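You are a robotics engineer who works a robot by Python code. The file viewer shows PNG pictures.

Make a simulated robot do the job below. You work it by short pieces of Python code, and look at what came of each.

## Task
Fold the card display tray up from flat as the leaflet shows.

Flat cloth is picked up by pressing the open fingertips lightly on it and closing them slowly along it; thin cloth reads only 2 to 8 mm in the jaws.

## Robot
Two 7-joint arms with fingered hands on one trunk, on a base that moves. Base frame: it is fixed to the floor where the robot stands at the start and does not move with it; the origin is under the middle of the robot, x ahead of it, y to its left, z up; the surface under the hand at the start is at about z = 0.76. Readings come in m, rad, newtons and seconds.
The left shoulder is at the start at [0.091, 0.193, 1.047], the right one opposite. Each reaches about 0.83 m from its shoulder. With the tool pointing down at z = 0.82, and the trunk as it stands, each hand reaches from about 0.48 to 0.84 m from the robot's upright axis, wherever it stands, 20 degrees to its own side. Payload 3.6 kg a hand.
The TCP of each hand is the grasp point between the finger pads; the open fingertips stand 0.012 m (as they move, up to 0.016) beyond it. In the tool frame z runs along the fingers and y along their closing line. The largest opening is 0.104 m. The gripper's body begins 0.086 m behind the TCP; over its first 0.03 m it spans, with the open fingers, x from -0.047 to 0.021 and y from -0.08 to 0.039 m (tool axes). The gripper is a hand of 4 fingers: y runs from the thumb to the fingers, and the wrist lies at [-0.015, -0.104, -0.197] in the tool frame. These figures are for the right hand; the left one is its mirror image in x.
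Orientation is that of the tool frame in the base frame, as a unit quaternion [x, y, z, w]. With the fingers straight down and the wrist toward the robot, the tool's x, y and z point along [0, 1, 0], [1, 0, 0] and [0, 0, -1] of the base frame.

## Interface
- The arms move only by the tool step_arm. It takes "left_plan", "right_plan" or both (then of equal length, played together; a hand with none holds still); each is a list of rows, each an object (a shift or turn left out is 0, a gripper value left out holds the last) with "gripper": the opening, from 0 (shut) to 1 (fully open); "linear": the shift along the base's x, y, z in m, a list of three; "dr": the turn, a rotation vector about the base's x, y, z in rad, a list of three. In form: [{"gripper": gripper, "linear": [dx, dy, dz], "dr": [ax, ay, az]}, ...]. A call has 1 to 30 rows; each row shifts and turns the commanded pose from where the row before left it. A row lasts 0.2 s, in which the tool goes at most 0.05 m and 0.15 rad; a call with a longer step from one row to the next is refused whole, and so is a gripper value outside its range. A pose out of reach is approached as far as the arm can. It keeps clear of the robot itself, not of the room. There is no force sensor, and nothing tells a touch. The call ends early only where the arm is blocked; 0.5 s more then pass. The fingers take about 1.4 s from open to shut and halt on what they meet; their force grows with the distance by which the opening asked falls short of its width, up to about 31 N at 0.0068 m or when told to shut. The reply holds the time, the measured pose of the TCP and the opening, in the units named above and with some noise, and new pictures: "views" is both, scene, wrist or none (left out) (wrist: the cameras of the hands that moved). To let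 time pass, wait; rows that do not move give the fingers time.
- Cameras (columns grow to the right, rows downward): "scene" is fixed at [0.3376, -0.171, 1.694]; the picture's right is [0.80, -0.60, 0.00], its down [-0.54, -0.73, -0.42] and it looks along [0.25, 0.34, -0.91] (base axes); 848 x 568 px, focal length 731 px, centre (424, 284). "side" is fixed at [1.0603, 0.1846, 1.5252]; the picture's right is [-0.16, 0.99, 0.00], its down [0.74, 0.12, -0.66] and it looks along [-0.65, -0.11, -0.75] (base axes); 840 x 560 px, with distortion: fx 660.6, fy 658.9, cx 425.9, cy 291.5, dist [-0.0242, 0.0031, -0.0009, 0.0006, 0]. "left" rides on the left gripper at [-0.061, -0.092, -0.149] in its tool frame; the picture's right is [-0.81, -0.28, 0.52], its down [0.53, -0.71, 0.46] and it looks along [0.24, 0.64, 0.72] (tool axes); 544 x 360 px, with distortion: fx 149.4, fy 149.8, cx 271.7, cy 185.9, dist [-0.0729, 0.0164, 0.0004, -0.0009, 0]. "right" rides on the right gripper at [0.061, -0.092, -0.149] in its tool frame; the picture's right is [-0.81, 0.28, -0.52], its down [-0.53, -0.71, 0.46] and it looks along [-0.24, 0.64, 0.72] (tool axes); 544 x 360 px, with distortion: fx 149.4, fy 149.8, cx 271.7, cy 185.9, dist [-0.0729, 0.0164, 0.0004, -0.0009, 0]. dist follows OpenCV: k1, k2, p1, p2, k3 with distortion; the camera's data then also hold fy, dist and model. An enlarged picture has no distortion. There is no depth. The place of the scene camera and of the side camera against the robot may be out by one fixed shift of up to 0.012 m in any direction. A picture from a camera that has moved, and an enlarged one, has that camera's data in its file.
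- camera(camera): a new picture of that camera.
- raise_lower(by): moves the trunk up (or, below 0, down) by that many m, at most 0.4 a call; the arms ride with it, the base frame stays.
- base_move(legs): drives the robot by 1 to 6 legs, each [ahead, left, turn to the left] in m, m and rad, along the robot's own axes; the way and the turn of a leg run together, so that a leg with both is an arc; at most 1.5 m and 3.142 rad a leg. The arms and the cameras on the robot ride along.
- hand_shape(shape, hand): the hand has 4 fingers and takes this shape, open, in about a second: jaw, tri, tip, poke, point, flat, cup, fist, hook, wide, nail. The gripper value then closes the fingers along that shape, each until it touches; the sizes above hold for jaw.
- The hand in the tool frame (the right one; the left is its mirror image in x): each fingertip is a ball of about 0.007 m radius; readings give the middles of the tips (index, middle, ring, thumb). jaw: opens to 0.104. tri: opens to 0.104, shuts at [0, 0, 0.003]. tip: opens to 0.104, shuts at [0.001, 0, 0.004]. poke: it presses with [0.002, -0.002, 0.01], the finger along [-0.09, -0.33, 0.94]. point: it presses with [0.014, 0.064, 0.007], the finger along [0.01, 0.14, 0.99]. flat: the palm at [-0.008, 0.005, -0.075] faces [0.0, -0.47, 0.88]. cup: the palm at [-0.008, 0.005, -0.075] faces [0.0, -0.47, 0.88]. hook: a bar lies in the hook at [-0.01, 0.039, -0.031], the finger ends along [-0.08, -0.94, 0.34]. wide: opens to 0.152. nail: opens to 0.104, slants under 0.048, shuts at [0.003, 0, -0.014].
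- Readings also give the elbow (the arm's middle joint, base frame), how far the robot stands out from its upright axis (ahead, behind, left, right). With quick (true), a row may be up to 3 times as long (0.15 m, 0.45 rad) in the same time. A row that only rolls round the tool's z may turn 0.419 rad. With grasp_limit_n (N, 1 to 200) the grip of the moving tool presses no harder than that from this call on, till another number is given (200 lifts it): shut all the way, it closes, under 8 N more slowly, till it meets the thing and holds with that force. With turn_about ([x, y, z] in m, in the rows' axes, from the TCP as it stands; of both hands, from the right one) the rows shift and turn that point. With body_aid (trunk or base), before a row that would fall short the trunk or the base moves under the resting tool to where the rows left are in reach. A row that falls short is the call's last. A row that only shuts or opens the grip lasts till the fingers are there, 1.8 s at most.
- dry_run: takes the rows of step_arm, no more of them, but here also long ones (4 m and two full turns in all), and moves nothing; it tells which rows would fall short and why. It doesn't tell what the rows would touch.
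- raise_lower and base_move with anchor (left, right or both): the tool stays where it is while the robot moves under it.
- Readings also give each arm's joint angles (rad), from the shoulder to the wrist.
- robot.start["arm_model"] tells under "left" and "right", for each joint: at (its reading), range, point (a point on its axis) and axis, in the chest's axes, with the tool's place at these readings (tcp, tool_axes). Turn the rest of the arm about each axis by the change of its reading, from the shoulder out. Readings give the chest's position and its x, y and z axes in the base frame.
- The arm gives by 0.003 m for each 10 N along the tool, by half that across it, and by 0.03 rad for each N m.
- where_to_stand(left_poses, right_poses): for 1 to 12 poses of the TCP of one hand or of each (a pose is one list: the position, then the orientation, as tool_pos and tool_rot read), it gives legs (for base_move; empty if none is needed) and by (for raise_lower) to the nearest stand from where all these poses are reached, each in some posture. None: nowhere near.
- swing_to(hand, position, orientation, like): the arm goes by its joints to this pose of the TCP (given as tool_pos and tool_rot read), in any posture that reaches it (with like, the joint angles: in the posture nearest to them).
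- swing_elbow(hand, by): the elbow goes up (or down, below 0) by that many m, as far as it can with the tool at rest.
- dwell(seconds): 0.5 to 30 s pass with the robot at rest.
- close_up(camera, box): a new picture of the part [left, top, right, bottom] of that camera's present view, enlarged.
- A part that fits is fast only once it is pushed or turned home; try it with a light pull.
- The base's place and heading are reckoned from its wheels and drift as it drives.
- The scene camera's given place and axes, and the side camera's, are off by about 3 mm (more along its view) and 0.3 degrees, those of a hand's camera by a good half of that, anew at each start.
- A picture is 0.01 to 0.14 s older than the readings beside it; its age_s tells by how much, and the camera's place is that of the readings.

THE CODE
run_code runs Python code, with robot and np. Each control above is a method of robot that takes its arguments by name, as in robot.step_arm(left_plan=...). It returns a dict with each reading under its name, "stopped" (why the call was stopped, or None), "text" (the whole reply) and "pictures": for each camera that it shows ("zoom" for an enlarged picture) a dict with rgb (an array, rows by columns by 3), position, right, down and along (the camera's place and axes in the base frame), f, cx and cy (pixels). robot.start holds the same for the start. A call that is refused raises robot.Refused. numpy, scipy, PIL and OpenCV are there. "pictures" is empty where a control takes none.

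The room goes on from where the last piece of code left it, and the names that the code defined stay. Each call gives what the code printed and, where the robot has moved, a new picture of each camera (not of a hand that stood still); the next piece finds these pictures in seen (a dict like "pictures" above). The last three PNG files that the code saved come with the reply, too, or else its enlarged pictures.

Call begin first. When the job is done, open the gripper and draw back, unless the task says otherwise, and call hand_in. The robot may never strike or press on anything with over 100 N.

Request:
begin()

```text
The code runs in /workdir/runs/start0.
time_s: 0.0
left_tool_pos: [0.5083, 0.2835, 1.0407]
left_tool_rot: [0.707, 0.707, 0.0, 0.0]
left_grip_width: 0.1036
left_shape: jaw
left_fingertips: [[-0.0063, 0.0575, 0.0032], [0.0111, 0.0592, 0.0044], [0.0277, 0.0605, -0.0005], [0.0002, -0.0593, 0.0025]]
left_joint angles: [1.881, 0.92, -0.429, 1.963, 1.162, -2.011, 0.635]
left_elbow: [0.2879, 0.4344, 1.0132]
right_tool_pos: [0.5292, -0.1796, 0.9965]
right_tool_rot: [0.707, 0.707, 0.001, 0.001]
right_grip_width: 0.1034
right_shape: jaw
right_fingertips: [[0.0068, 0.0578, 0.0027], [-0.0113, 0.0589, 0.0039], [-0.0276, 0.059, 0.0002], [-0.0002, -0.0583, 0.0018]]
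right_joint angles: [1.99, 0.801, -0.785, 2.039, -2.035, 1.888, -2.208]
right_elbow: [0.3226, -0.3996, 1.0208]
trunk travel left (down, up): [-0.275, 0.261]
robot x, y, heading: [-0.0017, 0.0011, 0.001]
stands out: [0.605, 0.288, 0.512, 0.479]
chest position: [0.0757, 0.0005, 1.0576]
chest axes: [[0.8142, 0.0, -0.5806], [0.0, 1.0, 0.0], [0.5806, 0.0, 0.8142]]
at 0 s; pictures: scene, right, left, side
```

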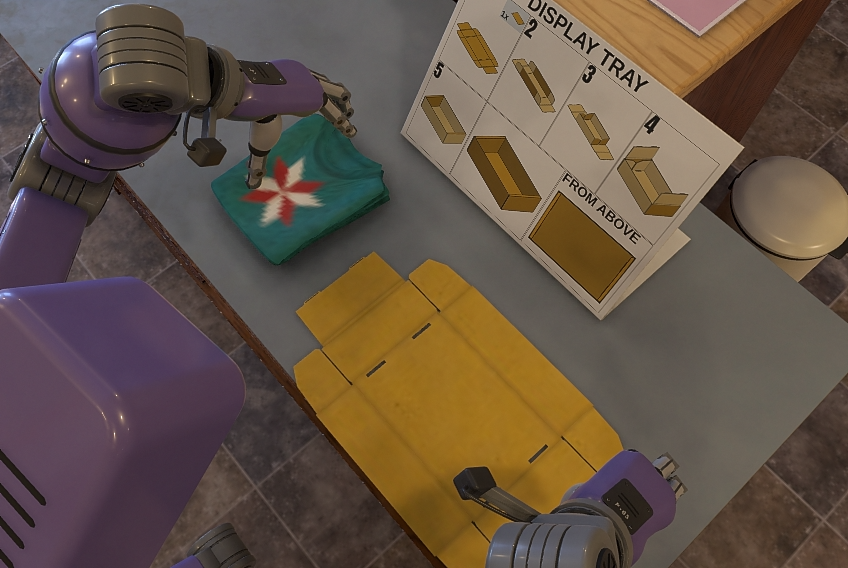

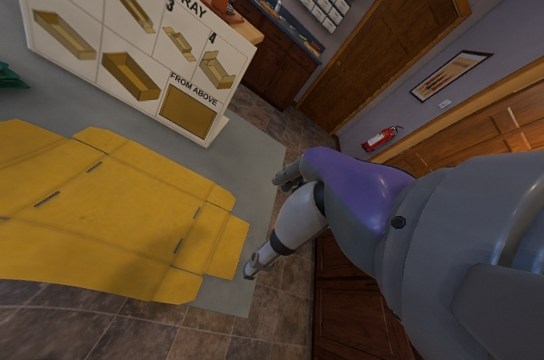

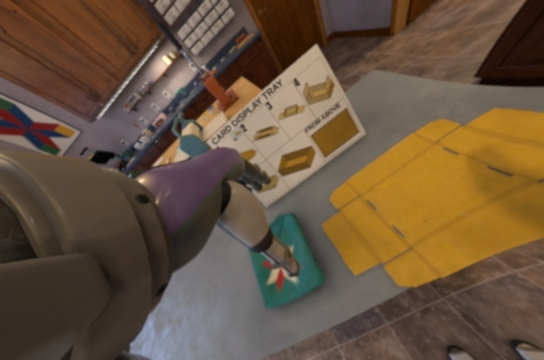

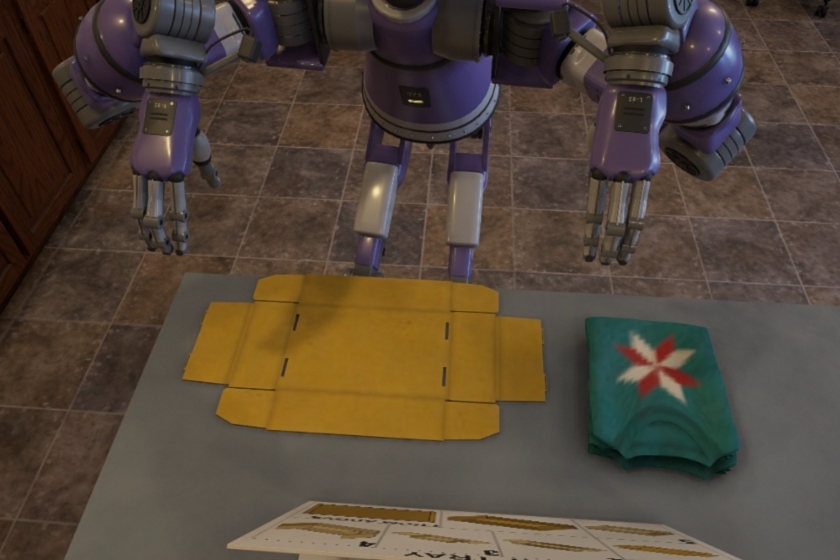

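```python
from PIL import Image
def save(p,name):
    Image.fromarray(np.asarray(p['rgb']).astype('uint8')).save(name)
r=robot.close_up(camera='scene',box=[390,0,750,330]); save(r['pictures']['zoom'],'a.png'); print(r['text'])
r=robot.close_up(camera='scene',box=[440,0,630,170]); save(r['pictures']['zoom'],'b.png')
r=robot.close_up(camera='scene',box=[550,80,720,240]); save(r['pictures']['zoom'],'c.png')
print(robot.start.keys())
print(robot.start['arm_model'])
```

```text
1.72 times; it has an f, cx and cy of its own
dict_keys(['stopped', 'text', 'time_s', 'left_tool_pos', 'left_tool_rot', 'left_grip_width', 'left_shape', 'left_fingertips', 'left_joint angles', 'left_elbow', 'right_tool_pos', 'right_tool_rot', 'right_grip_width', 'right_shape', 'right_fingertips', 'right_joint angles', 'right_elbow', 'trunk travel left (down, up)', 'robot x, y, heading', 'stands out', 'chest position', 'chest axes', 'pictures', 'arm_model'])
{'left': {'at': [1.88164, 0.91996, -0.42935, 1.96367, 1.16309, -2.0101, 0.63617], 'range': [[-1.15192, 2.96706], [-0.40143, 2.56563], [-2.56563, 2.56563], [0.03491, 2.51327], [-2.86234, 2.86234], [-2.00713, 2.00713], [-3.00197, 3.00197]], 'point': [[0.02, 0.1246, 0.0], [0.02, 0.1926, 0.0], [0.074, 0.2671, 0.0173], [0.201, 0.4335, 0.086], [0.1998, 0.4026, 0.1776], [0.1633, 0.2973, 0.3386], [0.2158, 0.2973, 0.3221]], 'axis': [[0.0, -1.0, 0.0], [-0.3059, 0.0, 0.9521], [-0.5768, -0.7956, -0.1853], [0.8161, -0.5508, -0.1751], [0.1864, 0.5376, -0.8223], [-0.1787, -0.8045, -0.5665], [-0.9537, -0.0001, 0.3009]], 'slides': [False, False, False, False, False, False, False], 'tcp': [0.3629, 0.2823, 0.2387], 'tool_axes': [[-0.0001, 1.0, -0.0001], [0.8142, 0.0001, 0.5805], [0.5805, 0.0, -0.8142]]}, 'right': {'at': [1.9895, 0.80146, -0.78627, 2.03837, -2.03575,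 1.8888, -2.20854], 'range': [[-1.15192, 2.96706], [-0.40143, 2.56563], [-2.56563, 2.56563], [0.03491, 2.51327], [-2.86234, 2.86234], [-2.00713, 2.00713], [-3.00197, 3.00197]], 'point': [[0.02, -0.1246, 0.0], [0.02, -0.1926, 0.0], [0.0795, -0.2598, 0.0265], [0.2235, -0.4024, 0.1131], [0.2305, -0.3443, 0.19], [0.2054, -0.1948, 0.314], [0.2579, -0.1948, 0.2975]], 'axis': [[0.0, -1.0, 0.0], [0.4066, 0.0, -0.9136], [0.6356, -0.7183, 0.2828], [-0.7514, -0.4915, 0.4402], [-0.1283, 0.7632, 0.6332], [-0.2415, 0.5953, -0.7664], [0.9537, -0.0001, -0.3006]], 'slides': [False, False, False, False, False, False, False], 'tcp': [0.405, -0.1798, 0.2141], 'tool_axes': [[0.0, 1.0, -0.0001], [0.8141, 0.0001, 0.5808], [0.5808, -0.0001, -0.8141]]}}
at 0 s; pictures: a.png, b.png, c.png
```

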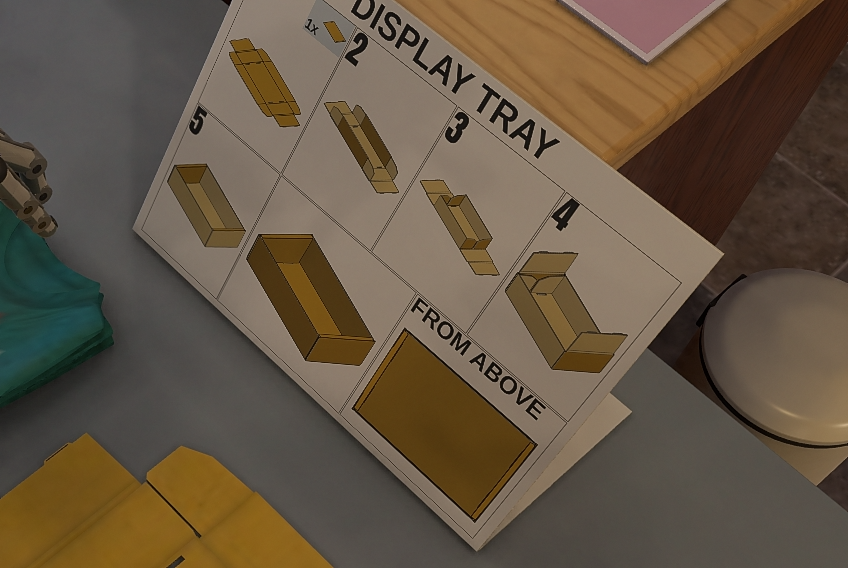

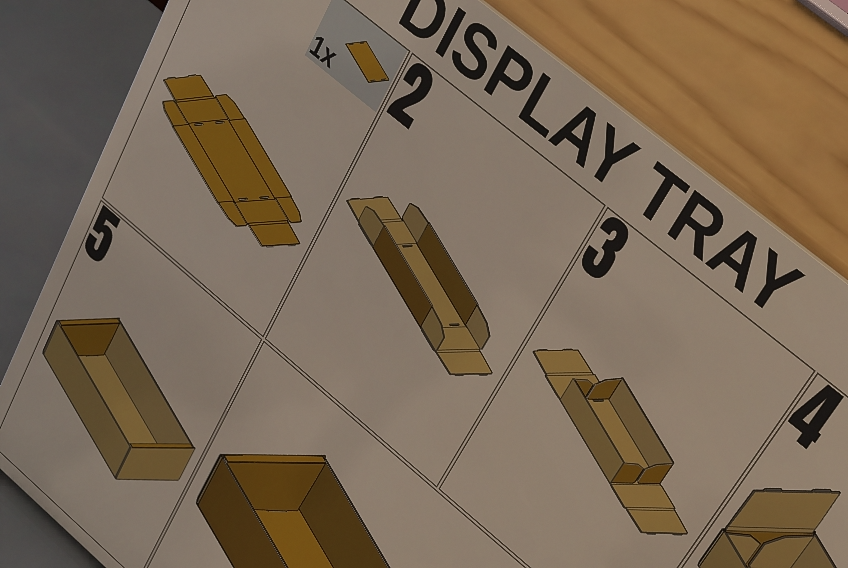

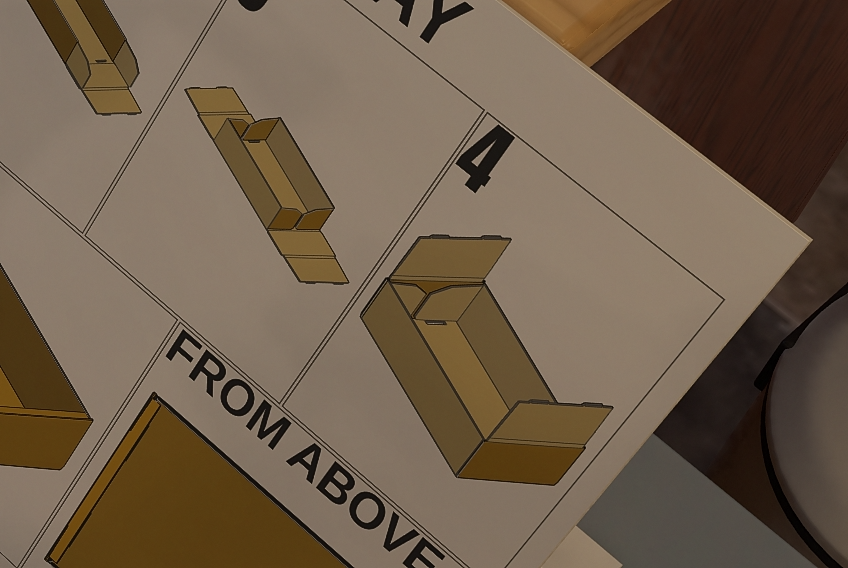

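```python
r=robot.close_up(camera='side',box=[170,250,370,450]); z1=r['pictures']['zoom']; save(z1,'a.png'); print({k:v for k,v in z1.items() if k!='rgb'})
r=robot.close_up(camera='side',box=[390,260,590,450]); z2=r['pictures']['zoom']; save(z2,'b.png');print({k:v for k,v in z2.items() if k!='rgb'})
r=robot.close_up(camera='scene',box=[280,240,500,420]); z3=r['pictures']['zoom']; save(z3,'c.png');print({k:v for k,v in z3.items() if k!='rgb'})
print({k:v for k,v in robot.start['pictures']['side'].items() if k!='rgb'})
```

```text
{'position': array([1.0603, 0.1846, 1.5252]), 'right': array([-0.1607,  0.987 ,  0.    ]), 'down': array([ 0.7394,  0.1204, -0.6624]), 'along': array([-0.6538, -0.1064, -0.7492]), 'f': 1848.7, 'cx': 858.4, 'cy': 116.5, 'age_s': 0.047}
{'position': array([1.0603, 0.1846, 1.5252]), 'right': array([-0.1607,  0.987 ,  0.    ]), 'down': array([ 0.7394,  0.1204, -0.6624]), 'along': array([-0.6538, -0.1064, -0.7492]), 'f': 1951.6, 'cx': 230.1, 'cy': 93.1, 'age_s': 0.047}
{'position': array([ 0.3376, -0.171 ,  1.694 ]), 'right': array([ 0.8032, -0.5957,  0.    ]), 'down': array([-0.5398, -0.7279, -0.4229]), 'along': array([ 0.2519,  0.3397, -0.9062]), 'f': 2307.8, 'cx': 531.3, 'cy': 138.8, 'age_s': 0.042}
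{'position': array([1.0603, 0.1846, 1.5252]), 'right': array([-0.1607,  0.987 ,  0.    ]), 'down': array([ 0.7394,  0.1204, -0.6624]), 'along': array([-0.6538, -0.1064, -0.7492]), 'f': 660.6, 'cx': 425.9, 'cy': 291.5, 'fy': 658.9, 'dist': array([-0.0242,  0.0031, -0.0009,  0.0006,  0.    ]), 'model': 'radial', 'age_s': 0.047}
at 0 s; pictures: a.png, b.png, c.png
```

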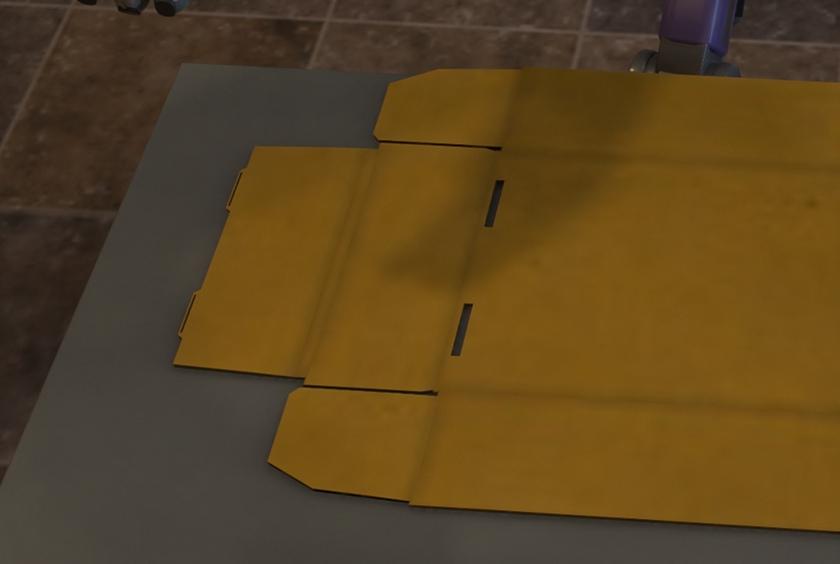

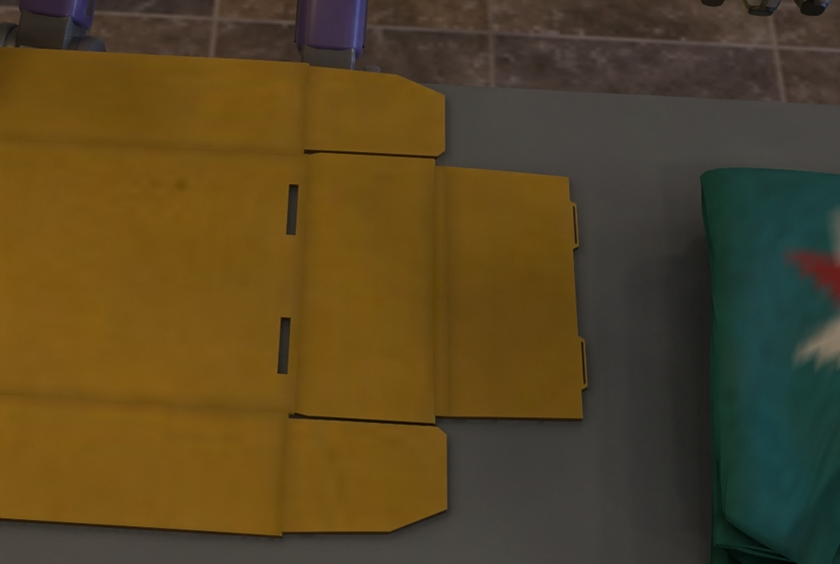

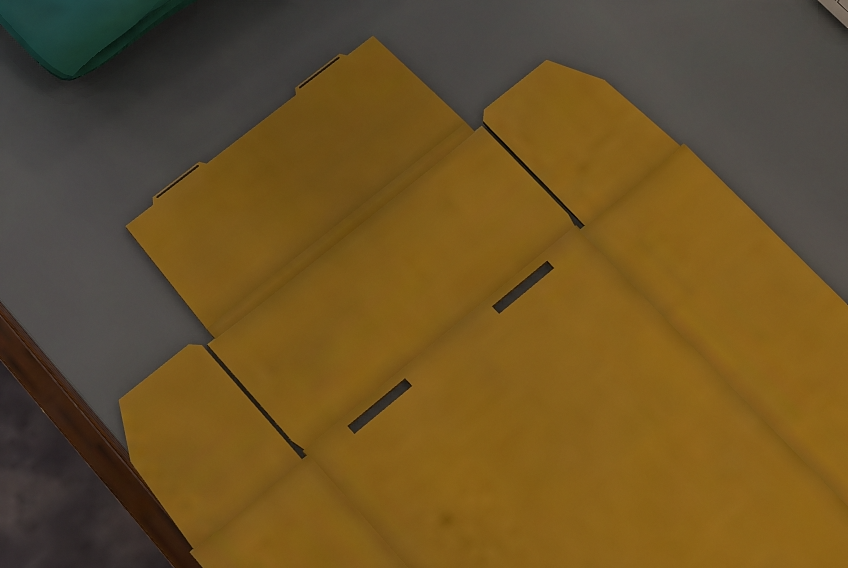

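```python
import cv2
np.set_printoptions(precision=4,suppress=True,linewidth=160)
def ray(p,u,v):
    if p.get('dist') is not None and np.any(p['dist']):
        K=np.array([[p['f'],0,p['cx']],[0,p.get('fy',p['f']),p['cy']],[0,0,1.]])
        x,y=cv2.undistortPointsIter(np.array([[[u,v]]],float),K,np.array(p['dist'],float),None,None,(3,100,1e-9))[0,0]
    else:
        x=(u-p['cx'])/p['f']; y=(v-p['cy'])/p.get('fy',p['f'])
    d=x*np.array(p['right'])+y*np.array(p['down'])+np.array(p['along'])
    return np.array(p['position'],float),d/np.linalg.norm(d)
def onz(p,u,v,z):
    o,d=ray(p,u,v); return o+d*(z-o[2])/d[2]
def proj(p,X):
    X=np.atleast_2d(X)-np.array(p['position'])
    x=X@np.array(p['right']);y=X@np.array(p['down']);z=X@np.array(p['along'])
    x=x/z;y=y/z
    if p.get('dist') is not None:
        k1,k2,p1,p2,k3=p['dist']; r2=x*x+y*y; f=1+k1*r2+k2*r2*r2+k3*r2**3
        x,y=x*f+2*p1*x*y+p2*(r2+2*x*x), y*f+p1*(r2+2*y*y)+2*p2*x*y
    return np.c_[x*p['f']+p['cx'],y*p.get('fy',p['f'])+p['cy']]
def tri(*obs):
    A=np.zeros((3,3));b=np.zeros(3);R=[]
    for p,u,v in obs:
        o,d=ray(p,u,v);M=np.eye(3)-np.outer(d,d);A+=M;b+=M@o;R.append((o,M))
    X=np.linalg.solve(A,b)
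    return X,[round(float(np.linalg.norm(M@(X-o))),4) for o,M in R]
pairs={'flapcorner far':((583,419),(373,36)),'flapcorner near':((569,177),(125,226)),'slit far in':((290,414),(583,227)),'slit near in':((305,151),(305,457)),
'ear far tip':((447,510),(547,60)),'ear near tip':((444,95),(119,400)),'wall far corner':((282,536),(683,144)),'wall near corner':((308,64),(190,551)),
'slot far a':((288,374),(547,261)),'slot near a':((298,184),(348,426))}
for k,(a,b) in pairs.items():
    print(k,*tri((z2,*a),(z3,*b)), onz(z2,*a,0.762), onz(z3,*b,0.762))
print()
for k,a in {'flap near':(255,147),'flap far':(174,365),'slit near':(501,149),'slit far':(437,393),'wall near':(523,68),'wall far':(410,505),'ear near tip':(388,84),'ear far tip':(268,461),'table corner':(182,64),'table side':(0,487)}.items(): print(k,onz(z1,*a,0.762))
```

```text
flapcorner far [0.5679 0.2636 0.766 ] [0.0026, 0.0026] [0.5638 0.2664 0.762 ] [0.5696 0.2628 0.762 ]
flapcorner near [0.4275 0.251  0.7663] [0.0023, 0.0023] [0.4225 0.2535 0.762 ] [0.4287 0.2505 0.762 ]
slit far in [0.5871 0.1321 0.7668] [0.0031, 0.0031] [0.5826 0.1345 0.762 ] [0.5895 0.1307 0.762 ]
slit near in [0.4317 0.1181 0.7658] [0.0027, 0.0027] [0.427  0.1201 0.762 ] [0.433  0.1167 0.762 ]
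ear far tip [0.6238 0.2069 0.7659] [0.0027, 0.0027] [0.6201 0.2095 0.762 ] [0.6258 0.2058 0.762 ]
ear near tip [0.3829 0.1847 0.7664] [0.0021, 0.0021] [0.3777 0.1865 0.762 ] [0.3838 0.1843 0.762 ]
wall far corner [0.6474 0.1376 0.7652] [0.0027, 0.0027] [0.6443 0.1398 0.762 ] [0.6494 0.1361 0.762 ]
wall near corner [0.3717 0.1124 0.7655] [0.0018, 0.0018] [0.3674 0.1136 0.762 ] [0.3724 0.1117 0.762 ]
slot far a [0.5653 0.1285 0.766 ] [0.0027, 0.0027] [0.5613 0.1306 0.762 ] [0.5672 0.1272 0.762 ]
slot near a [0.4538 0.118  0.7665] [0.0023, 0.0023] [0.4488 0.1196 0.762 ] [0.4551 0.1171 0.762 ]

flap near [ 0.4688 -0.2437  0.762 ]
flap far [ 0.6097 -0.2302  0.762 ]
slit near [ 0.4487 -0.1114  0.762 ]
slit far [ 0.6045 -0.0973  0.762 ]
wall near [ 0.3886 -0.1164  0.762 ]
wall far [ 0.6656 -0.0907  0.762 ]
ear near tip [ 0.4126 -0.1876  0.762 ]
ear far tip [ 0.6539 -0.1645  0.762 ]
table corner [ 0.4166 -0.3075  0.762 ]
table side [ 0.6873 -0.2832  0.762 ]
at 0 s; pictures: none, as the robot has not moved
```

```python
r=robot.close_up(camera='scene',box=[290,245,400,330]); save(r['pictures']['zoom'],'a.png'); print(r['text'])
r=robot.close_up(camera='side',box=[170,330,290,440]); save(r['pictures']['zoom'],'b.png'); print(r['text'])
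r=robot.close_up(camera='scene',box=[410,85,560,220]); save(r['pictures']['zoom'],'c.png')
```

```text
6.68 times; it has an f, cx and cy of its own
5.08 times; it has an f, cx and cy of its own
at 0 s; pictures: a.png, b.png, c.png
```

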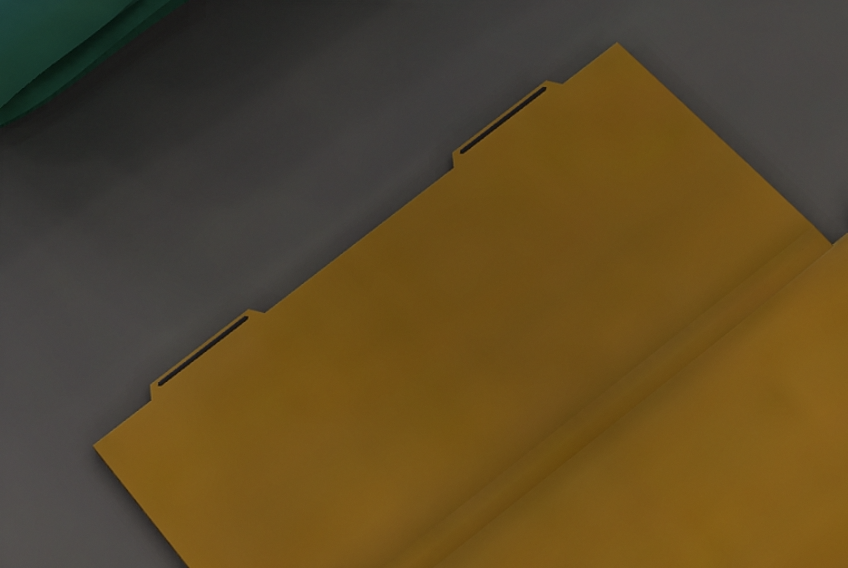

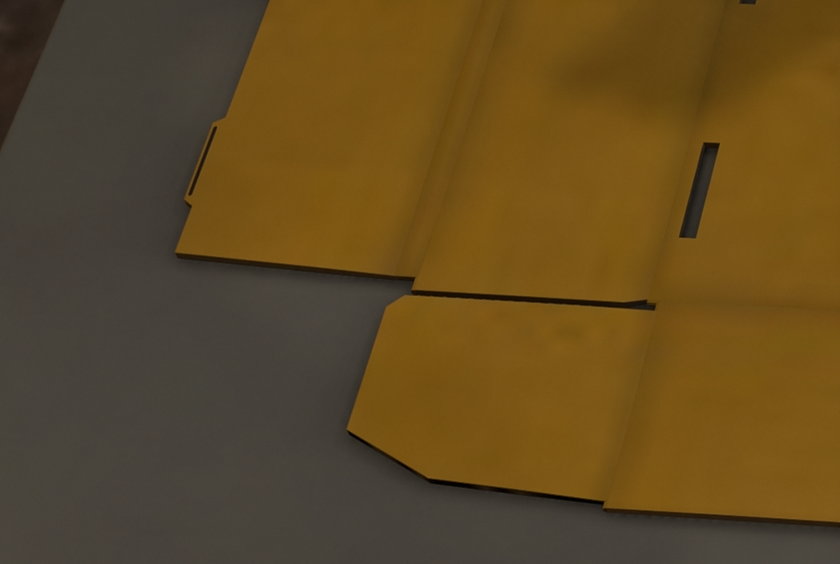

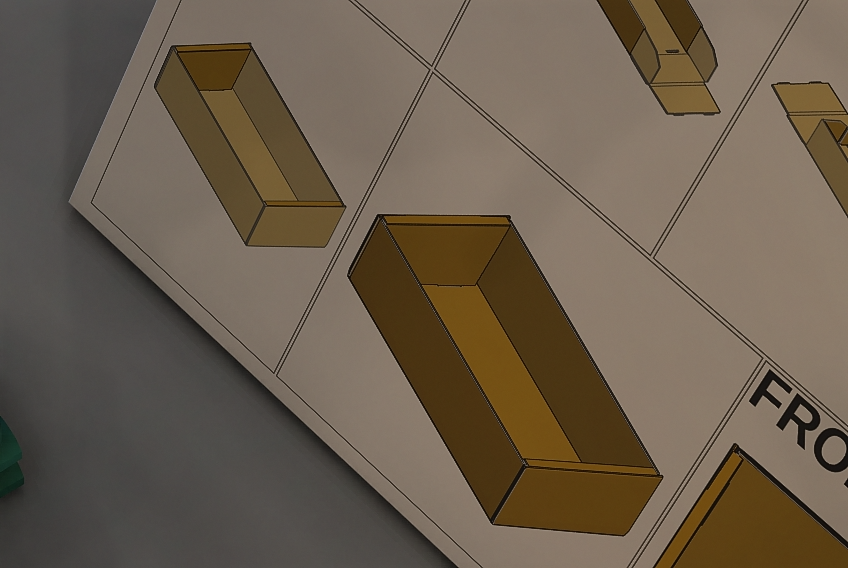

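```python
from scipy.spatial.transform import Rotation as Rot, Slerp
S=dict(robot.start)
def upd(r):
    for k,v in r.items():
        if k not in('pictures',): S[k]=v
    if r.get('stopped'): print('STOPPED:',r['stopped'])
    return r
def meas(h): return np.array(S[h+'_tool_pos'],float), Rot.from_quat(S[h+'_tool_rot'])
cmd={h:meas(h) for h in('left','right')}
def sync(h=None):
    for k in([h] if h else ['left','right']): cmd[k]=meas(k)
def tips(h):
    p,R=meas(h); return p+R.apply(np.array(S[h+'_fingertips']))
R0=Rot.from_matrix(np.array([[0,1,0],[1,0,0],[0,0,-1.]]))
def rv(ax,deg): 
    ax=np.array(ax,float); return Rot.from_rotvec(ax/np.linalg.norm(ax)*np.radians(deg))
def mkrows(h,way,v=0.03,w=0.12,n=None):
    p,R=cmd[h]; rows=[]
    for wp in way:
        p2=np.array(wp[0],float) if wp[0] is not None else p; R2=wp[1] if len(wp)>1 and wp[1] is not None else R
        g=wp[2] if len(wp)>2 else None
        d=p2-p; a=(R2*R.inv()).as_rotvec()
        k=n or max(1,int(np.ceil(max(np.linalg.norm(d)/v,np.linalg.norm(a)/w)-1e-6)))
        for i in range(k):
            row={'linear':[float(x) for x in d/k],'dr':[float(x) for x in a/k]}
            if g is not None: row['gripper']=float(g)
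            rows.append(row)
        p,R=p2,R2
    return rows
def adv(h,rows):
    p,R=cmd[h]
    for r in rows: p=p+np.array(r.get('linear',[0,0,0])); R=Rot.from_rotvec(r.get('dr',[0,0,0]))*R
    cmd[h]=(p,R)
def play(L=None,Rr=None,quiet=False,**kw):
    n=max(len(L or []),len(Rr or []))
    z={'linear':[0,0,0]}
    if L: L=L+[z]*(n-len(L))
    if Rr: Rr=Rr+[z]*(n-len(Rr))
    for i in range(0,n,30):
        a={}
        if L: a['left_plan']=L[i:i+30]
        if Rr: a['right_plan']=Rr[i:i+30]
        r=upd(robot.step_arm(**a,**kw))
        if L: adv('left',a['left_plan'])
        if Rr: adv('right',a['right_plan'])
        if r.get('stopped'):
            print(r['text']); 
            if L: sync('left')
            if Rr: sync('right')
            raise RuntimeError('stopped')
    if not quiet:
        for h,pl in(('left',L),('right',Rr)):
            if pl: rep(h)
    return r
def rep(h):
    p,R=meas(h); print(h,'pos',p,'err mm',np.round((p-cmd[h][0])*1000,1),'rot err deg',np.round(np.degrees((R*cmd[h][1].inv()).as_rotvec()),1),'w',S[h+'_grip_width'])
def go(h,way,v=0.03,w=0.12,n=None,**kw):
    rows=mkrows(h,way,v,w,n)
    return play(L=rows if h=='left' else None,Rr=rows if h=='right' else None,**kw)
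def dry(h,way,v=0.05,w=0.15,n=None):
    rows=mkrows(h,way,v,w,n)
    if len(rows)>30: rows=mkrows(h,way,n=1)
    r=robot.dry_run(**{h+'_plan':rows}); return r['text']
def shape(h,s):
    r=upd(robot.hand_shape(shape=s,hand=h)); print(h,s,S[h+'_fingertips'],S[h+'_grip_width'])
def zoom(cam,box,name):
    r=robot.close_up(camera=cam,box=[int(x) for x in box]); p=r['pictures']['zoom']; save(p,name); return p
CAM={k:robot.start['pictures'][k] for k in('scene','side')}
def zoomat(cam,X,half,name):
    u,v=proj(CAM[cam],X)[0]; H,W=CAM[cam]['rgb'].shape[:2]
    hv=half/1.5
    u=min(max(u,half),W-half); v=min(max(v,hv),H-hv)
    return zoom(cam,[u-half,v-hv,u+half,v+hv],name)
shape('right','nail')
go('right',[([0.53,-0.05,0.86],rv([0,0,1],60)*R0,0.4)])
r=go('right',[(None,None,0.4)]); print(r['text'])
a=zoomat('side',meas('right')[0],70,'a.png'); b=zoomat('scene',meas('right')[0],70,'b.png')
```

```text
right nail [[0.0005, 0.0585, 0.0028], [-0.009, -0.0038, -0.0425], [-0.0253, -0.0071, -0.0502], [-0.0002, -0.0583, 0.0018]] 0.1031
right pos [ 0.5305 -0.0563  0.8688] err mm [ 0.5 -6.3  8.8] rot err deg [-0.1  0.1 -3.1] w 0.0415
right pos [ 0.5305 -0.0563  0.8693] err mm [ 0.5 -6.3  9.3] rot err deg [-0.1  0.1 -3.1] w 0.0415
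time_s: 3.8
left_tool_pos: [0.5082, 0.2835, 1.0406]
left_tool_rot: [0.707, 0.707, 0.0, 0.0]
left_grip_width: 0.1036
left_shape: jaw
left_fingertips: [[-0.0063, 0.0575, 0.0032], [0.0111, 0.0592, 0.0044], [0.0277, 0.0605, -0.0005], [0.0002, -0.0593, 0.0025]]
left_joint angles: [1.871, 0.923, -0.429, 1.967, 1.161, -2.004, 0.637]
left_elbow: [0.2897, 0.4372, 1.0142]
right_tool_pos: [0.5305, -0.0563, 0.8693]
right_tool_rot: [0.285, 0.959, -0.001, -0.001]
right_grip_width: 0.0415
right_shape: nail
right_fingertips: [[0.001, 0.028, -0.0143], [-0.0088, -0.0044, -0.0462], [-0.0252, -0.0069, -0.055], [0.0016, -0.0288, -0.013]]
right_joint angles: [2.25, 0.799, -1.597, 1.901, -1.602, 0.935, -3.007]
right_elbow: [0.3258, -0.3983, 1.0661]
right joints allow a turn about the tool's z of: [6.283, 0.0]
trunk travel left (down, up): [-0.275, 0.261]
robot x, y, heading: [-0.0017, 0.0011, 0.001]
stands out: [0.585, 0.288, 0.513, 0.459]
chest position: [0.0748, -0.0009, 1.061]
chest axes: [[0.8157, 0.0, -0.5785], [0.0, 1.0, 0.0], [0.5785, 0.0, 0.8157]]
at 4 s; pictures: scene, right, side, a.png, b.png
```

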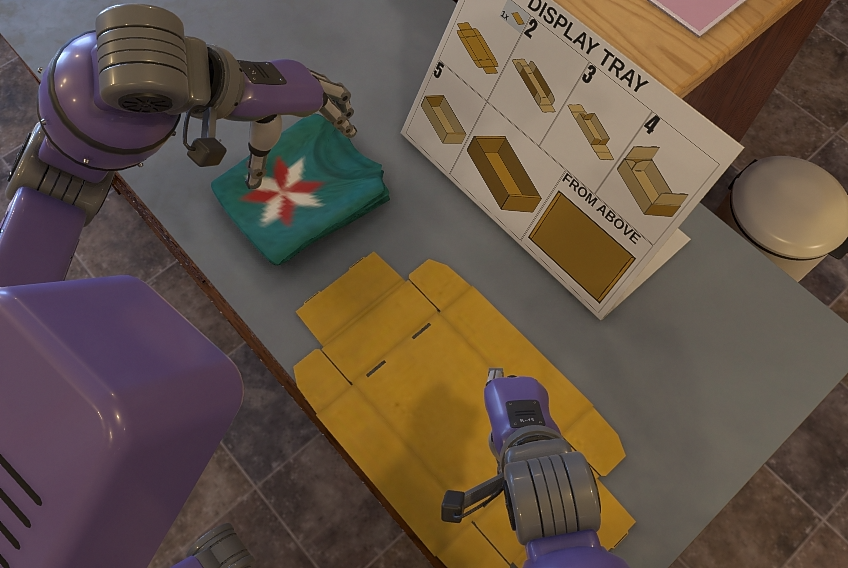

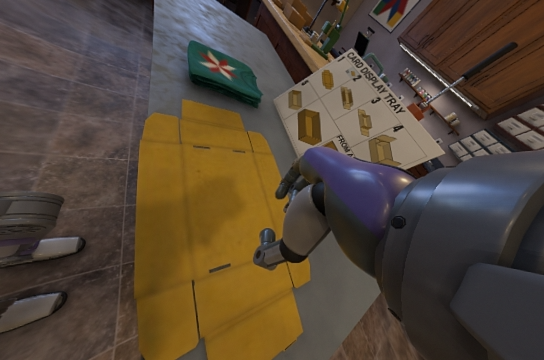

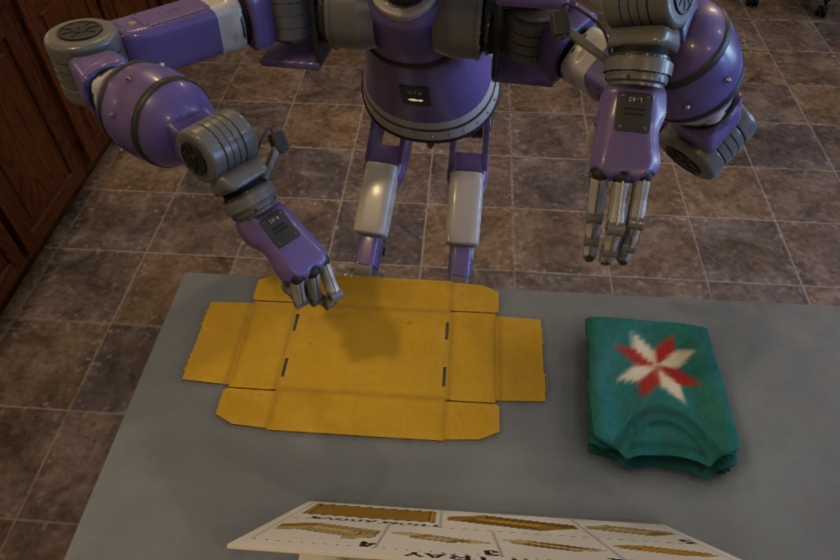

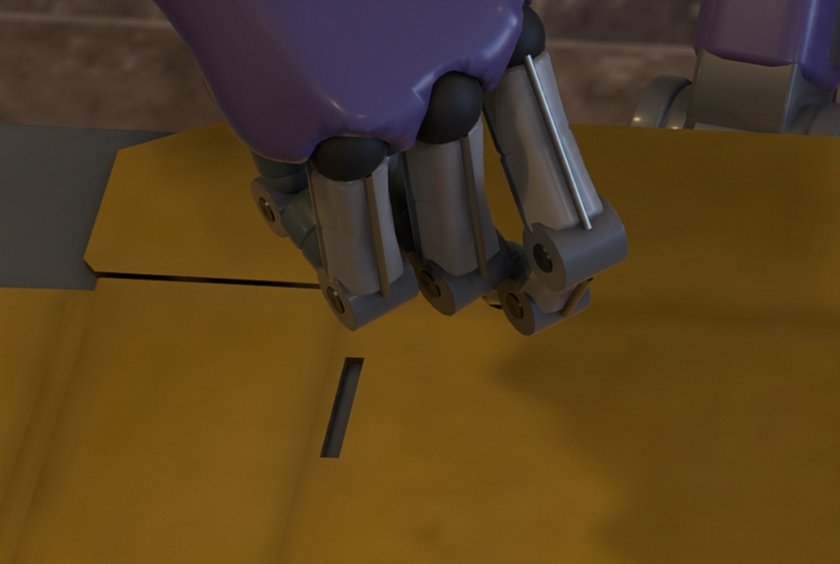

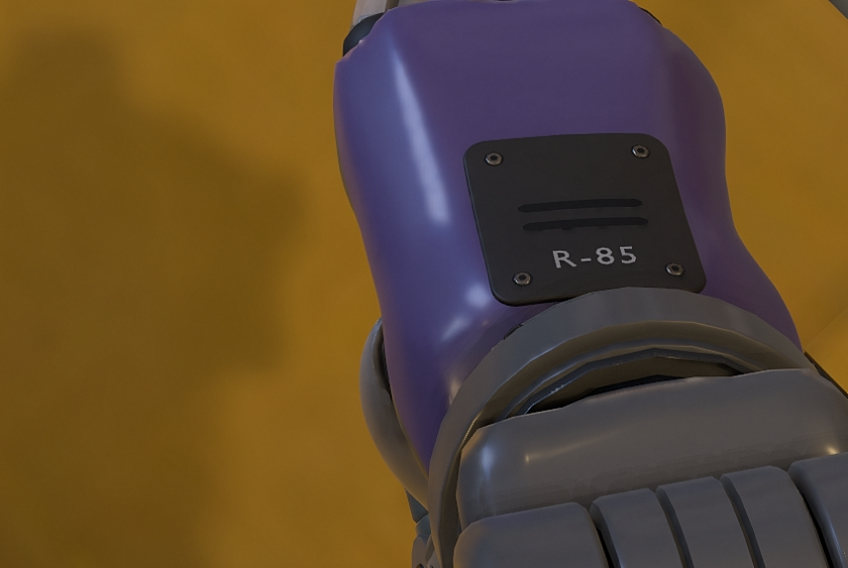

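```python
sync()
AM=robot.start['arm_model']
def fk(h,q,chest=None,allp=False):
    m=AM[h]; T=np.eye(4); pts=[]
    for i in range(7):
        a=np.array(m['axis'][i]);a/=np.linalg.norm(a);p=np.array(m['point'][i])
        pts.append(T[:3,:3]@p+T[:3,3])
        Rm=Rot.from_rotvec(a*(q[i]-m['at'][i])).as_matrix();Ti=np.eye(4);Ti[:3,:3]=Rm;Ti[:3,3]=p-Rm@p;T=T@Ti
    cp,ca=chest or (np.array(S['chest position']),np.array(S['chest axes']).T)
    p=cp+ca@(T[:3,:3]@np.array(m['tcp'])+T[:3,3]); Rm=ca@T[:3,:3]@np.array(m['tool_axes']).T
    if allp: return p,Rot.from_matrix(Rm),[cp+ca@x for x in pts]
    return p,Rot.from_matrix(Rm)
for h in('left','right'):
    p,R,pts=fk(h,S[h+'_joint angles'],allp=True); print(p,R.as_quat(),meas(h)[0],meas(h)[1].as_quat(),pts[3],S[h+'_elbow'])
a=zoom('right',[230,150,350,280],'a.png')
print({k:v for k,v in a.items() if k!='rgb'}); print(proj(a,tips('right')))
b=zoom('right',[245,222,295,272],'b.png');print(proj(b,tips('right')))
c=zoom('right',[262,160,322,220],'c.png');print(proj(c,tips('right')))
```

```text
[0.5094 0.2816 1.0423] [ 0.7067  0.7075 -0.      0.    ] [0.5082 0.2835 1.0406] [0.7071 0.7071 0.     0.    ] [0.2874 0.4332 1.013 ] [0.2897, 0.4372, 1.0142]
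[ 0.5292 -0.0576  0.8684] [ 0.2847  0.9586 -0.0009 -0.0014] [ 0.5305 -0.0563  0.8693] [ 0.2849  0.9586 -0.001  -0.001 ] [ 0.3292 -0.3968  1.0636] [0.3258, -0.3983, 1.0661]
{'position': array([ 0.4281, -0.1008,  1.0172]), 'right': array([ 0.8308, -0.2109,  0.5151]), 'down': array([ 0.0551, -0.8896, -0.4533]), 'along': array([ 0.5538,  0.405 , -0.7275]), 'f': 397.0, 'cx': 220.0, 'cy': 97.4, 'age_s': 0.048}
[[248.8933 110.1145]
 [298.5418 150.8315]
 [347.9621 170.2772]
 [212.2286 218.3317]]
[[ 358.5425 -216.3776]
 [ 487.491  -110.6262]
 [ 615.8469  -60.1213]
 [ 263.316    64.6874]]
[[214.3586 183.0209]
 [324.9483 273.7163]
 [435.03   317.0307]
 [132.6896 424.0701]]
at 4 s; pictures: a.png, b.png, c.png
```

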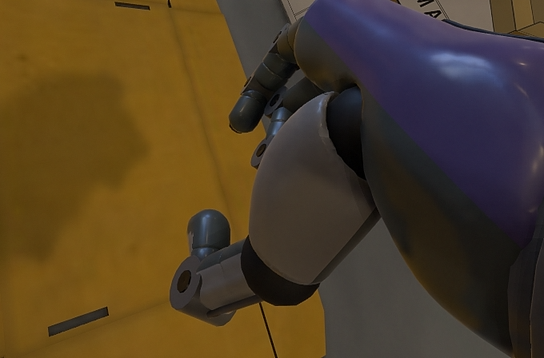

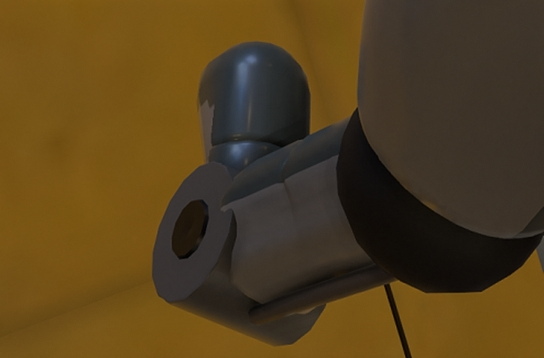

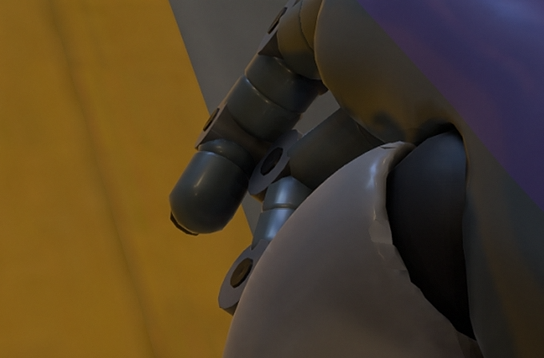

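```python
from scipy.optimize import least_squares
def ik(h,p,R,q0,chest=None,wq=0.01):
    lo,hi=np.array(AM[h]['range']).T
    q0=np.clip(q0,lo+1e-3,hi-1e-3); mid=(lo+hi)/2
    def f(q):
        pp,RR=fk(h,q,chest); return np.r_[(pp-p)*10,(RR*R.inv()).as_rotvec()*2,wq*(q-q0),0.02*((q-mid)/((hi-lo)/2))**5]
    s=least_squares(f,q0,bounds=(lo,hi)); pp,RR=fk(h,s.x,chest)
    return s.x,np.linalg.norm(pp-p),np.degrees((RR*R.inv()).magnitude())
Z=lambda d: rv([0,0,1],d)
RP=[([0.40,-0.04,0.775],Z(5)*R0),([0.47,-0.04,0.84],Z(5)*R0),([0.64,-0.03,0.775],Z(5)*R0),([0.54,-0.22,0.775],Z(95)*R0),([0.53,-0.08,0.88],Z(95)*R0),([0.52,-0.03,0.775],Z(95)*R0)]
LP=[([0.50,0.24,0.775],Z(-85)*R0),([0.51,0.10,0.88],Z(-85)*R0),([0.52,0.05,0.775],Z(-85)*R0),([0.45,0.15,0.82],Z(-40)*R0)]
r=robot.where_to_stand(left_poses=[list(p)+list(R.as_quat()) for p,R in LP],right_poses=[list(p)+list(R.as_quat()) for p,R in RP]); print(r['text'])
for back in(0,0.06,0.12):
  for dz in (0,-0.08):
    ch=(np.array(S['chest position'])+[-back,0,dz],np.array(S['chest axes']).T)
    print('back',back,'dz',dz)
    for p,R in RP: q,e,a=ik('right',np.array(p),R,[2,0.8,-0.79,2.04,1.1,-1.89,0.93],ch); print(' R',p,np.round(q,2),round(e,4),round(a,1))
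    for p,R in LP: q,e,a=ik('left',np.array(p),R,S['left_joint angles'],ch); print(' L',p,np.round(q,2),round(e,4),round(a,1))
```

```text
legs: []
by: 0.0
back 0 dz 0
 R [0.4, -0.04, 0.775] [ 1.88  0.61 -1.62  2.46  0.6  -1.73  1.69] 0.0 0.0
 R [0.47, -0.04, 0.84] [ 2.01  0.62 -1.44  2.28  0.84 -1.65  1.49] 0.0 0.0
 R [0.64, -0.03, 0.775] [ 1.76  0.39 -1.2   1.53  0.64 -1.36  0.96] 0.0 0.0
 R [0.54, -0.22, 0.775] [ 1.56  0.81 -0.79  1.4   1.71 -1.55 -1.22] 0.0 0.0
 R [0.53, -0.08, 0.88] [ 1.8   0.6  -0.88  1.58  1.7  -1.56 -0.76] 0.0 0.0
 R [0.52, -0.03, 0.775] [ 1.59  0.5  -0.93  1.58  1.5  -1.41 -0.8 ] 0.0 0.0
 L [0.5, 0.24, 0.775] [ 1.29  0.92 -0.53  1.66  1.65 -1.51 -1.02] 0.0 0.0
 L [0.51, 0.1, 0.88] [ 1.67  0.69 -0.75  1.77  1.61 -1.55 -0.56] 0.0 0.0
 L [0.52, 0.05, 0.775] [ 1.48  0.54 -0.8   1.69  1.38 -1.42 -0.64] 0.0 0.0
 L [0.45, 0.15, 0.82] [ 1.28  1.03 -0.64  2.32  1.11 -1.31  0.33] 0.0 0.0
back 0 dz -0.08
 R [0.4, -0.04, 0.775] [ 2.21  0.6  -1.57  2.51  0.95 -1.71  1.78] 0.0001 0.0
 R [0.47, -0.04, 0.84] [ 2.26  0.62 -1.39  2.25  1.11 -1.67  1.48] 0.0 0.0
 R [0.64, -0.03, 0.775] [ 1.93  0.4  -1.19  1.56  0.79 -1.47  0.96] 0.0 0.0
 R [0.54, -0.22, 0.775] [ 1.74  0.84 -0.85  1.44  1.82 -1.63 -1.11] 0.0 0.0
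 R [0.53, -0.08, 0.88] [ 2.    0.58 -0.91  1.52  1.82 -1.64 -0.69] 0.0 0.0
 R [0.52, -0.03, 0.775] [ 1.75  0.51 -0.91  1.62  1.6  -1.5  -0.68] 0.0 0.0
 L [0.5, 0.24, 0.775] [ 1.5   0.97 -0.59  1.69  1.76 -1.59 -0.9 ] 0.0 0.0
 L [0.51, 0.1, 0.88] [ 1.9   0.68 -0.79  1.71  1.74 -1.62 -0.48] 0.0 0.0
 L [0.52, 0.05, 0.775] [ 1.66  0.56 -0.8   1.72  1.5  -1.51 -0.53] 0.0 0.0
 L [0.45, 0.15, 0.82] [ 1.56  1.02 -0.64  2.32  1.32 -1.46  0.4 ] 0.0 0.0
back 0.06 dz 0
 R [0.4, -0.04, 0.775] [ 1.78  0.62 -1.44  2.27  0.6  -1.64  1.46] 0.0 0.0
 R [0.47, -0.04, 0.84] [ 1.93  0.58 -1.32  2.06  0.8  -1.59  1.28] 0.0 0.0
 R [0.64, -0.03, 0.775] [ 1.81  0.26 -1.16  1.18  0.67 -1.22  0.79] 0.0 0.0
 R [0.54, -0.22, 0.775] [ 1.72  0.62 -0.85  1.01  1.66 -1.61 -1.39] 0.0 0.0
 R [0.53, -0.08, 0.88] [ 1.89  0.46 -0.91  1.23  1.67 -1.6  -0.95] 0.0 0.0
 R [0.52, -0.03, 0.775] [ 1.68  0.36 -0.91  1.24  1.5  -1.45 -0.98] 0.0 0.0
 L [0.5, 0.24, 0.775] [ 1.49  0.78 -0.64  1.35  1.6  -1.56 -1.14] 0.0 0.0
 L [0.51, 0.1, 0.88] [ 1.77  0.57 -0.78  1.46  1.58 -1.58 -0.72] 0.0 0.0
 L [0.52, 0.05, 0.775] [ 1.59  0.42 -0.78  1.37  1.38 -1.45 -0.82] 0.0 0.0
 L [0.45, 0.15, 0.82] [ 1.38  0.89 -0.67  2.09  1.11 -1.34  0.2 ] 0.0 0.0
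back 0.06 dz -0.08
 R [0.4, -0.04, 0.775] [ 2.08  0.62 -1.45  2.31  0.9  -1.67  1.53] 0.0 0.0
 R [0.47, -0.04, 0.84] [ 2.17  0.58 -1.32  2.03  1.03 -1.63  1.28] 0.0 0.0
 R [0.64, -0.03, 0.775] [ 1.95  0.27 -1.14  1.22  0.78 -1.35  0.77] 0.0 0.0
 R [0.54, -0.22, 0.775] [ 1.89  0.66 -0.92  1.05  1.77 -1.68 -1.28] 0.0 0.0
 R [0.53, -0.08, 0.88] [ 2.08  0.45 -0.95  1.16  1.78 -1.67 -0.9 ] 0.0 0.0
 R [0.52, -0.03, 0.775] [ 1.83  0.38 -0.91  1.28  1.59 -1.54 -0.88] 0.0 0.0
 L [0.5, 0.24, 0.775] [ 1.68  0.83 -0.71  1.39  1.71 -1.64 -1.02] 0.0 0.0
 L [0.51, 0.1, 0.88] [ 1.98  0.56 -0.83  1.4   1.69 -1.65 -0.66] 0.0 0.0
 L [0.52, 0.05, 0.775] [ 1.75  0.44 -0.8   1.4   1.48 -1.53 -0.71] 0.0 0.0
 L [0.45, 0.15, 0.82] [ 1.62  0.9  -0.69  2.08  1.27 -1.47  0.26] 0.0 0.0
back 0.12 dz 0
 R [0.4, -0.04, 0.775] [ 1.73  0.58 -1.32  2.06  0.61 -1.55  1.27] 0.0 0.0
 R [0.47, -0.04, 0.84] [ 1.89  0.51 -1.24  1.81  0.78 -1.52  1.09] 0.0 0.0
 R [0.64, -0.03, 0.775] [ 1.93  0.04 -1.15  0.64  0.78 -1.02  0.54] 0.0 0.0
 R [0.54, -0.22, 0.775] [ 1.98  0.28 -0.74  0.21  1.4  -1.64 -1.79] 0.004 1.3
 R [0.53, -0.08, 0.88] [ 2.03  0.25 -0.9   0.7   1.6  -1.65 -1.23] 0.0 0.0
 R [0.52, -0.03, 0.775] [ 1.83  0.16 -0.86  0.73  1.46 -1.49 -1.26] 0.0 0.0
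 L [0.5, 0.24, 0.775] [ 1.69  0.59 -0.69  0.94  1.53 -1.6  -1.32] 0.0 0.0
 L [0.51, 0.1, 0.88] [ 1.89  0.41 -0.79  1.07  1.52 -1.6  -0.93] 0.0 0.0
 L [0.52, 0.05, 0.775] [ 1.72  0.25 -0.75  0.94  1.34 -1.46 -1.04] 0.0 0.0
 L [0.45, 0.15, 0.82] [ 1.48  0.77 -0.7   1.84  1.11 -1.34  0.06] 0.0 0.0
back 0.12 dz -0.08
 R [0.4, -0.04, 0.775] [ 1.99  0.59 -1.34  2.09  0.85 -1.61  1.32] 0.0 0.0
 R [0.47, -0.04, 0.84] [ 2.11  0.5  -1.25  1.78  0.97 -1.58  1.09] 0.0 0.0
 R [0.64, -0.03, 0.775] [ 2.04  0.06 -1.12  0.71  0.82 -1.17  0.52] 0.0 0.0
 R [0.54, -0.22, 0.775] [ 2.12  0.29 -0.8   0.22  1.47 -1.76 -1.7 ] 0.0018 0.6
 R [0.53, -0.08, 0.88] [ 2.21  0.2  -0.93  0.56  1.66 -1.74 -1.22] 0.0001 0.0
 R [0.52, -0.03, 0.775] [ 1.95  0.19 -0.89  0.79  1.54 -1.57 -1.14] 0.0 0.0
 L [0.5, 0.24, 0.775] [ 1.85  0.64 -0.78  0.99  1.63 -1.67 -1.21] 0.0 0.0
 L [0.51, 0.1, 0.88] [ 2.07  0.39 -0.85  0.99  1.62 -1.68 -0.88] 0.0 0.0
 L [0.52, 0.05, 0.775] [ 1.86  0.28 -0.78  0.99  1.43 -1.55 -0.93] 0.0 0.0
 L [0.45, 0.15, 0.82] [ 1.7   0.77 -0.73  1.83  1.24 -1.46  0.12] 0.0 0.0
at 4 s; pictures: scene, side
```

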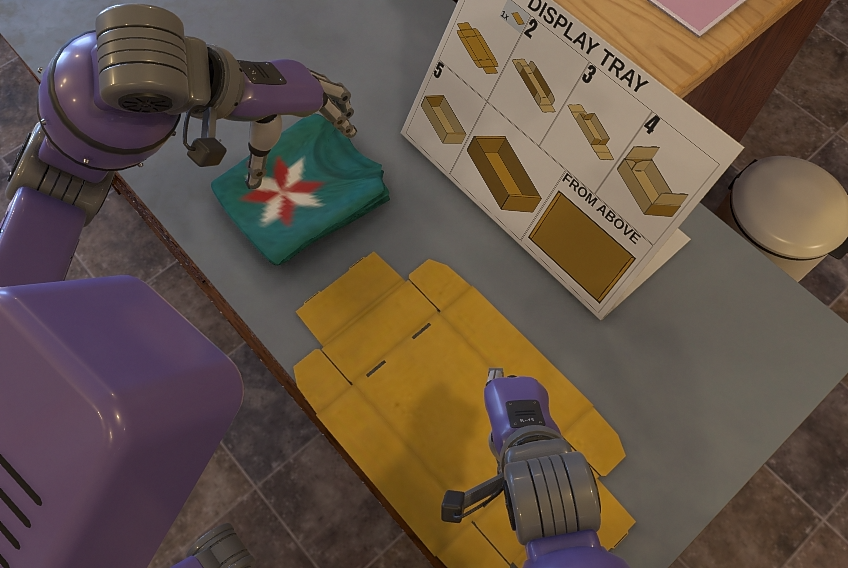

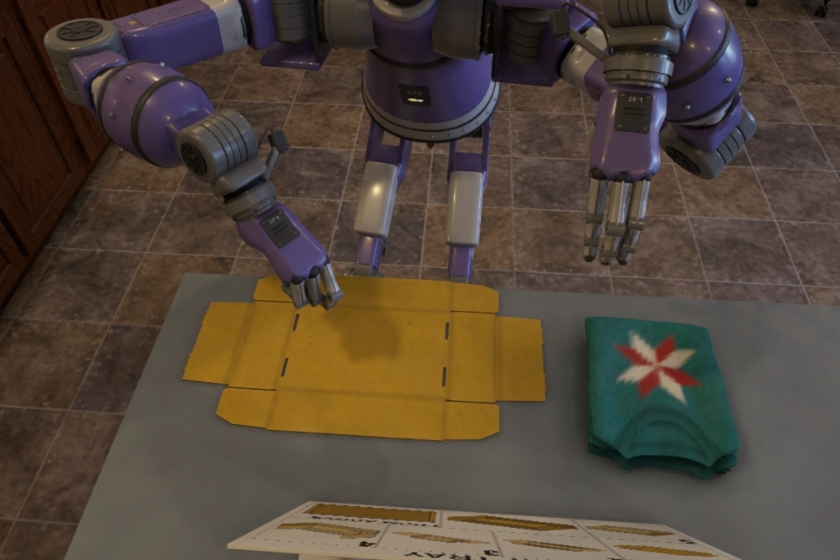

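```python
go('right',[([0.53,-0.18,1.02],Z(40)*R0)])
q,e,a=ik('right',np.array([0.53,-0.18,1.02]),Z(40)*R0,[2,0.8,-0.79,2.04,1.1,-1.89,0.3]); print(q,e,a,S['right_joint angles'])
try:
    r=upd(robot.swing_to(hand='right',position=[0.53,-0.18,1.02],orientation=list((Z(40)*R0).as_quat()),like=[float(x) for x in q])); print(r['text'])
except robot.Refused as e: print('refused',e)
sync()
```

```text
right pos [ 0.5283 -0.1822  1.0181] err mm [-1.7 -2.2 -1.9] rot err deg [-0.1  0.2  0.2] w 0.0415
[ 2.0961  0.9191 -0.8634  1.8362  1.5514 -1.5629  0.1923] 2.7756899049040435e-06 0.0015667694612628378 [2.543, 1.038, -1.47, 1.841, -1.379, 1.271, -2.983]
time_s: 10.3
left_tool_pos: [0.5082, 0.2835, 1.0408]
left_tool_rot: [0.707, 0.707, 0.0, 0.0]
left_grip_width: 0.1036
left_shape: jaw
left_fingertips: [[-0.0063, 0.0575, 0.0032], [0.0111, 0.0592, 0.0044], [0.0277, 0.0605, -0.0005], [0.0002, -0.0593, 0.0025]]
left_joint angles: [1.883, 0.922, -0.431, 1.963, 1.164, -2.009, 0.637]
left_elbow: [0.2866, 0.4352, 1.0132]
right_tool_pos: [0.5307, -0.1786, 1.0208]
right_tool_rot: [0.422, 0.907, -0.001, 0.001]
right_grip_width: 0.0415
right_shape: nail
right_fingertips: [[0.001, 0.028, -0.0143], [-0.0088, -0.0044, -0.0462], [-0.0252, -0.0069, -0.055], [0.0016, -0.0288, -0.013]]
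right_joint angles: [2.082, 0.913, -0.845, 1.838, 1.543, -1.574, 0.19]
right_elbow: [0.2994, -0.4239, 1.0416]
trunk travel left (down, up): [-0.275, 0.261]
robot x, y, heading: [-0.0017, 0.0011, 0.001]
stands out: [0.585, 0.288, 0.513, 0.504]
chest position: [0.0749, -0.0007, 1.0588]
chest axes: [[0.8141, 0.0, -0.5807], [0.0, 1.0, 0.0], [0.5807, 0.0, 0.8141]]
at 10 s; pictures: scene, right, side
```

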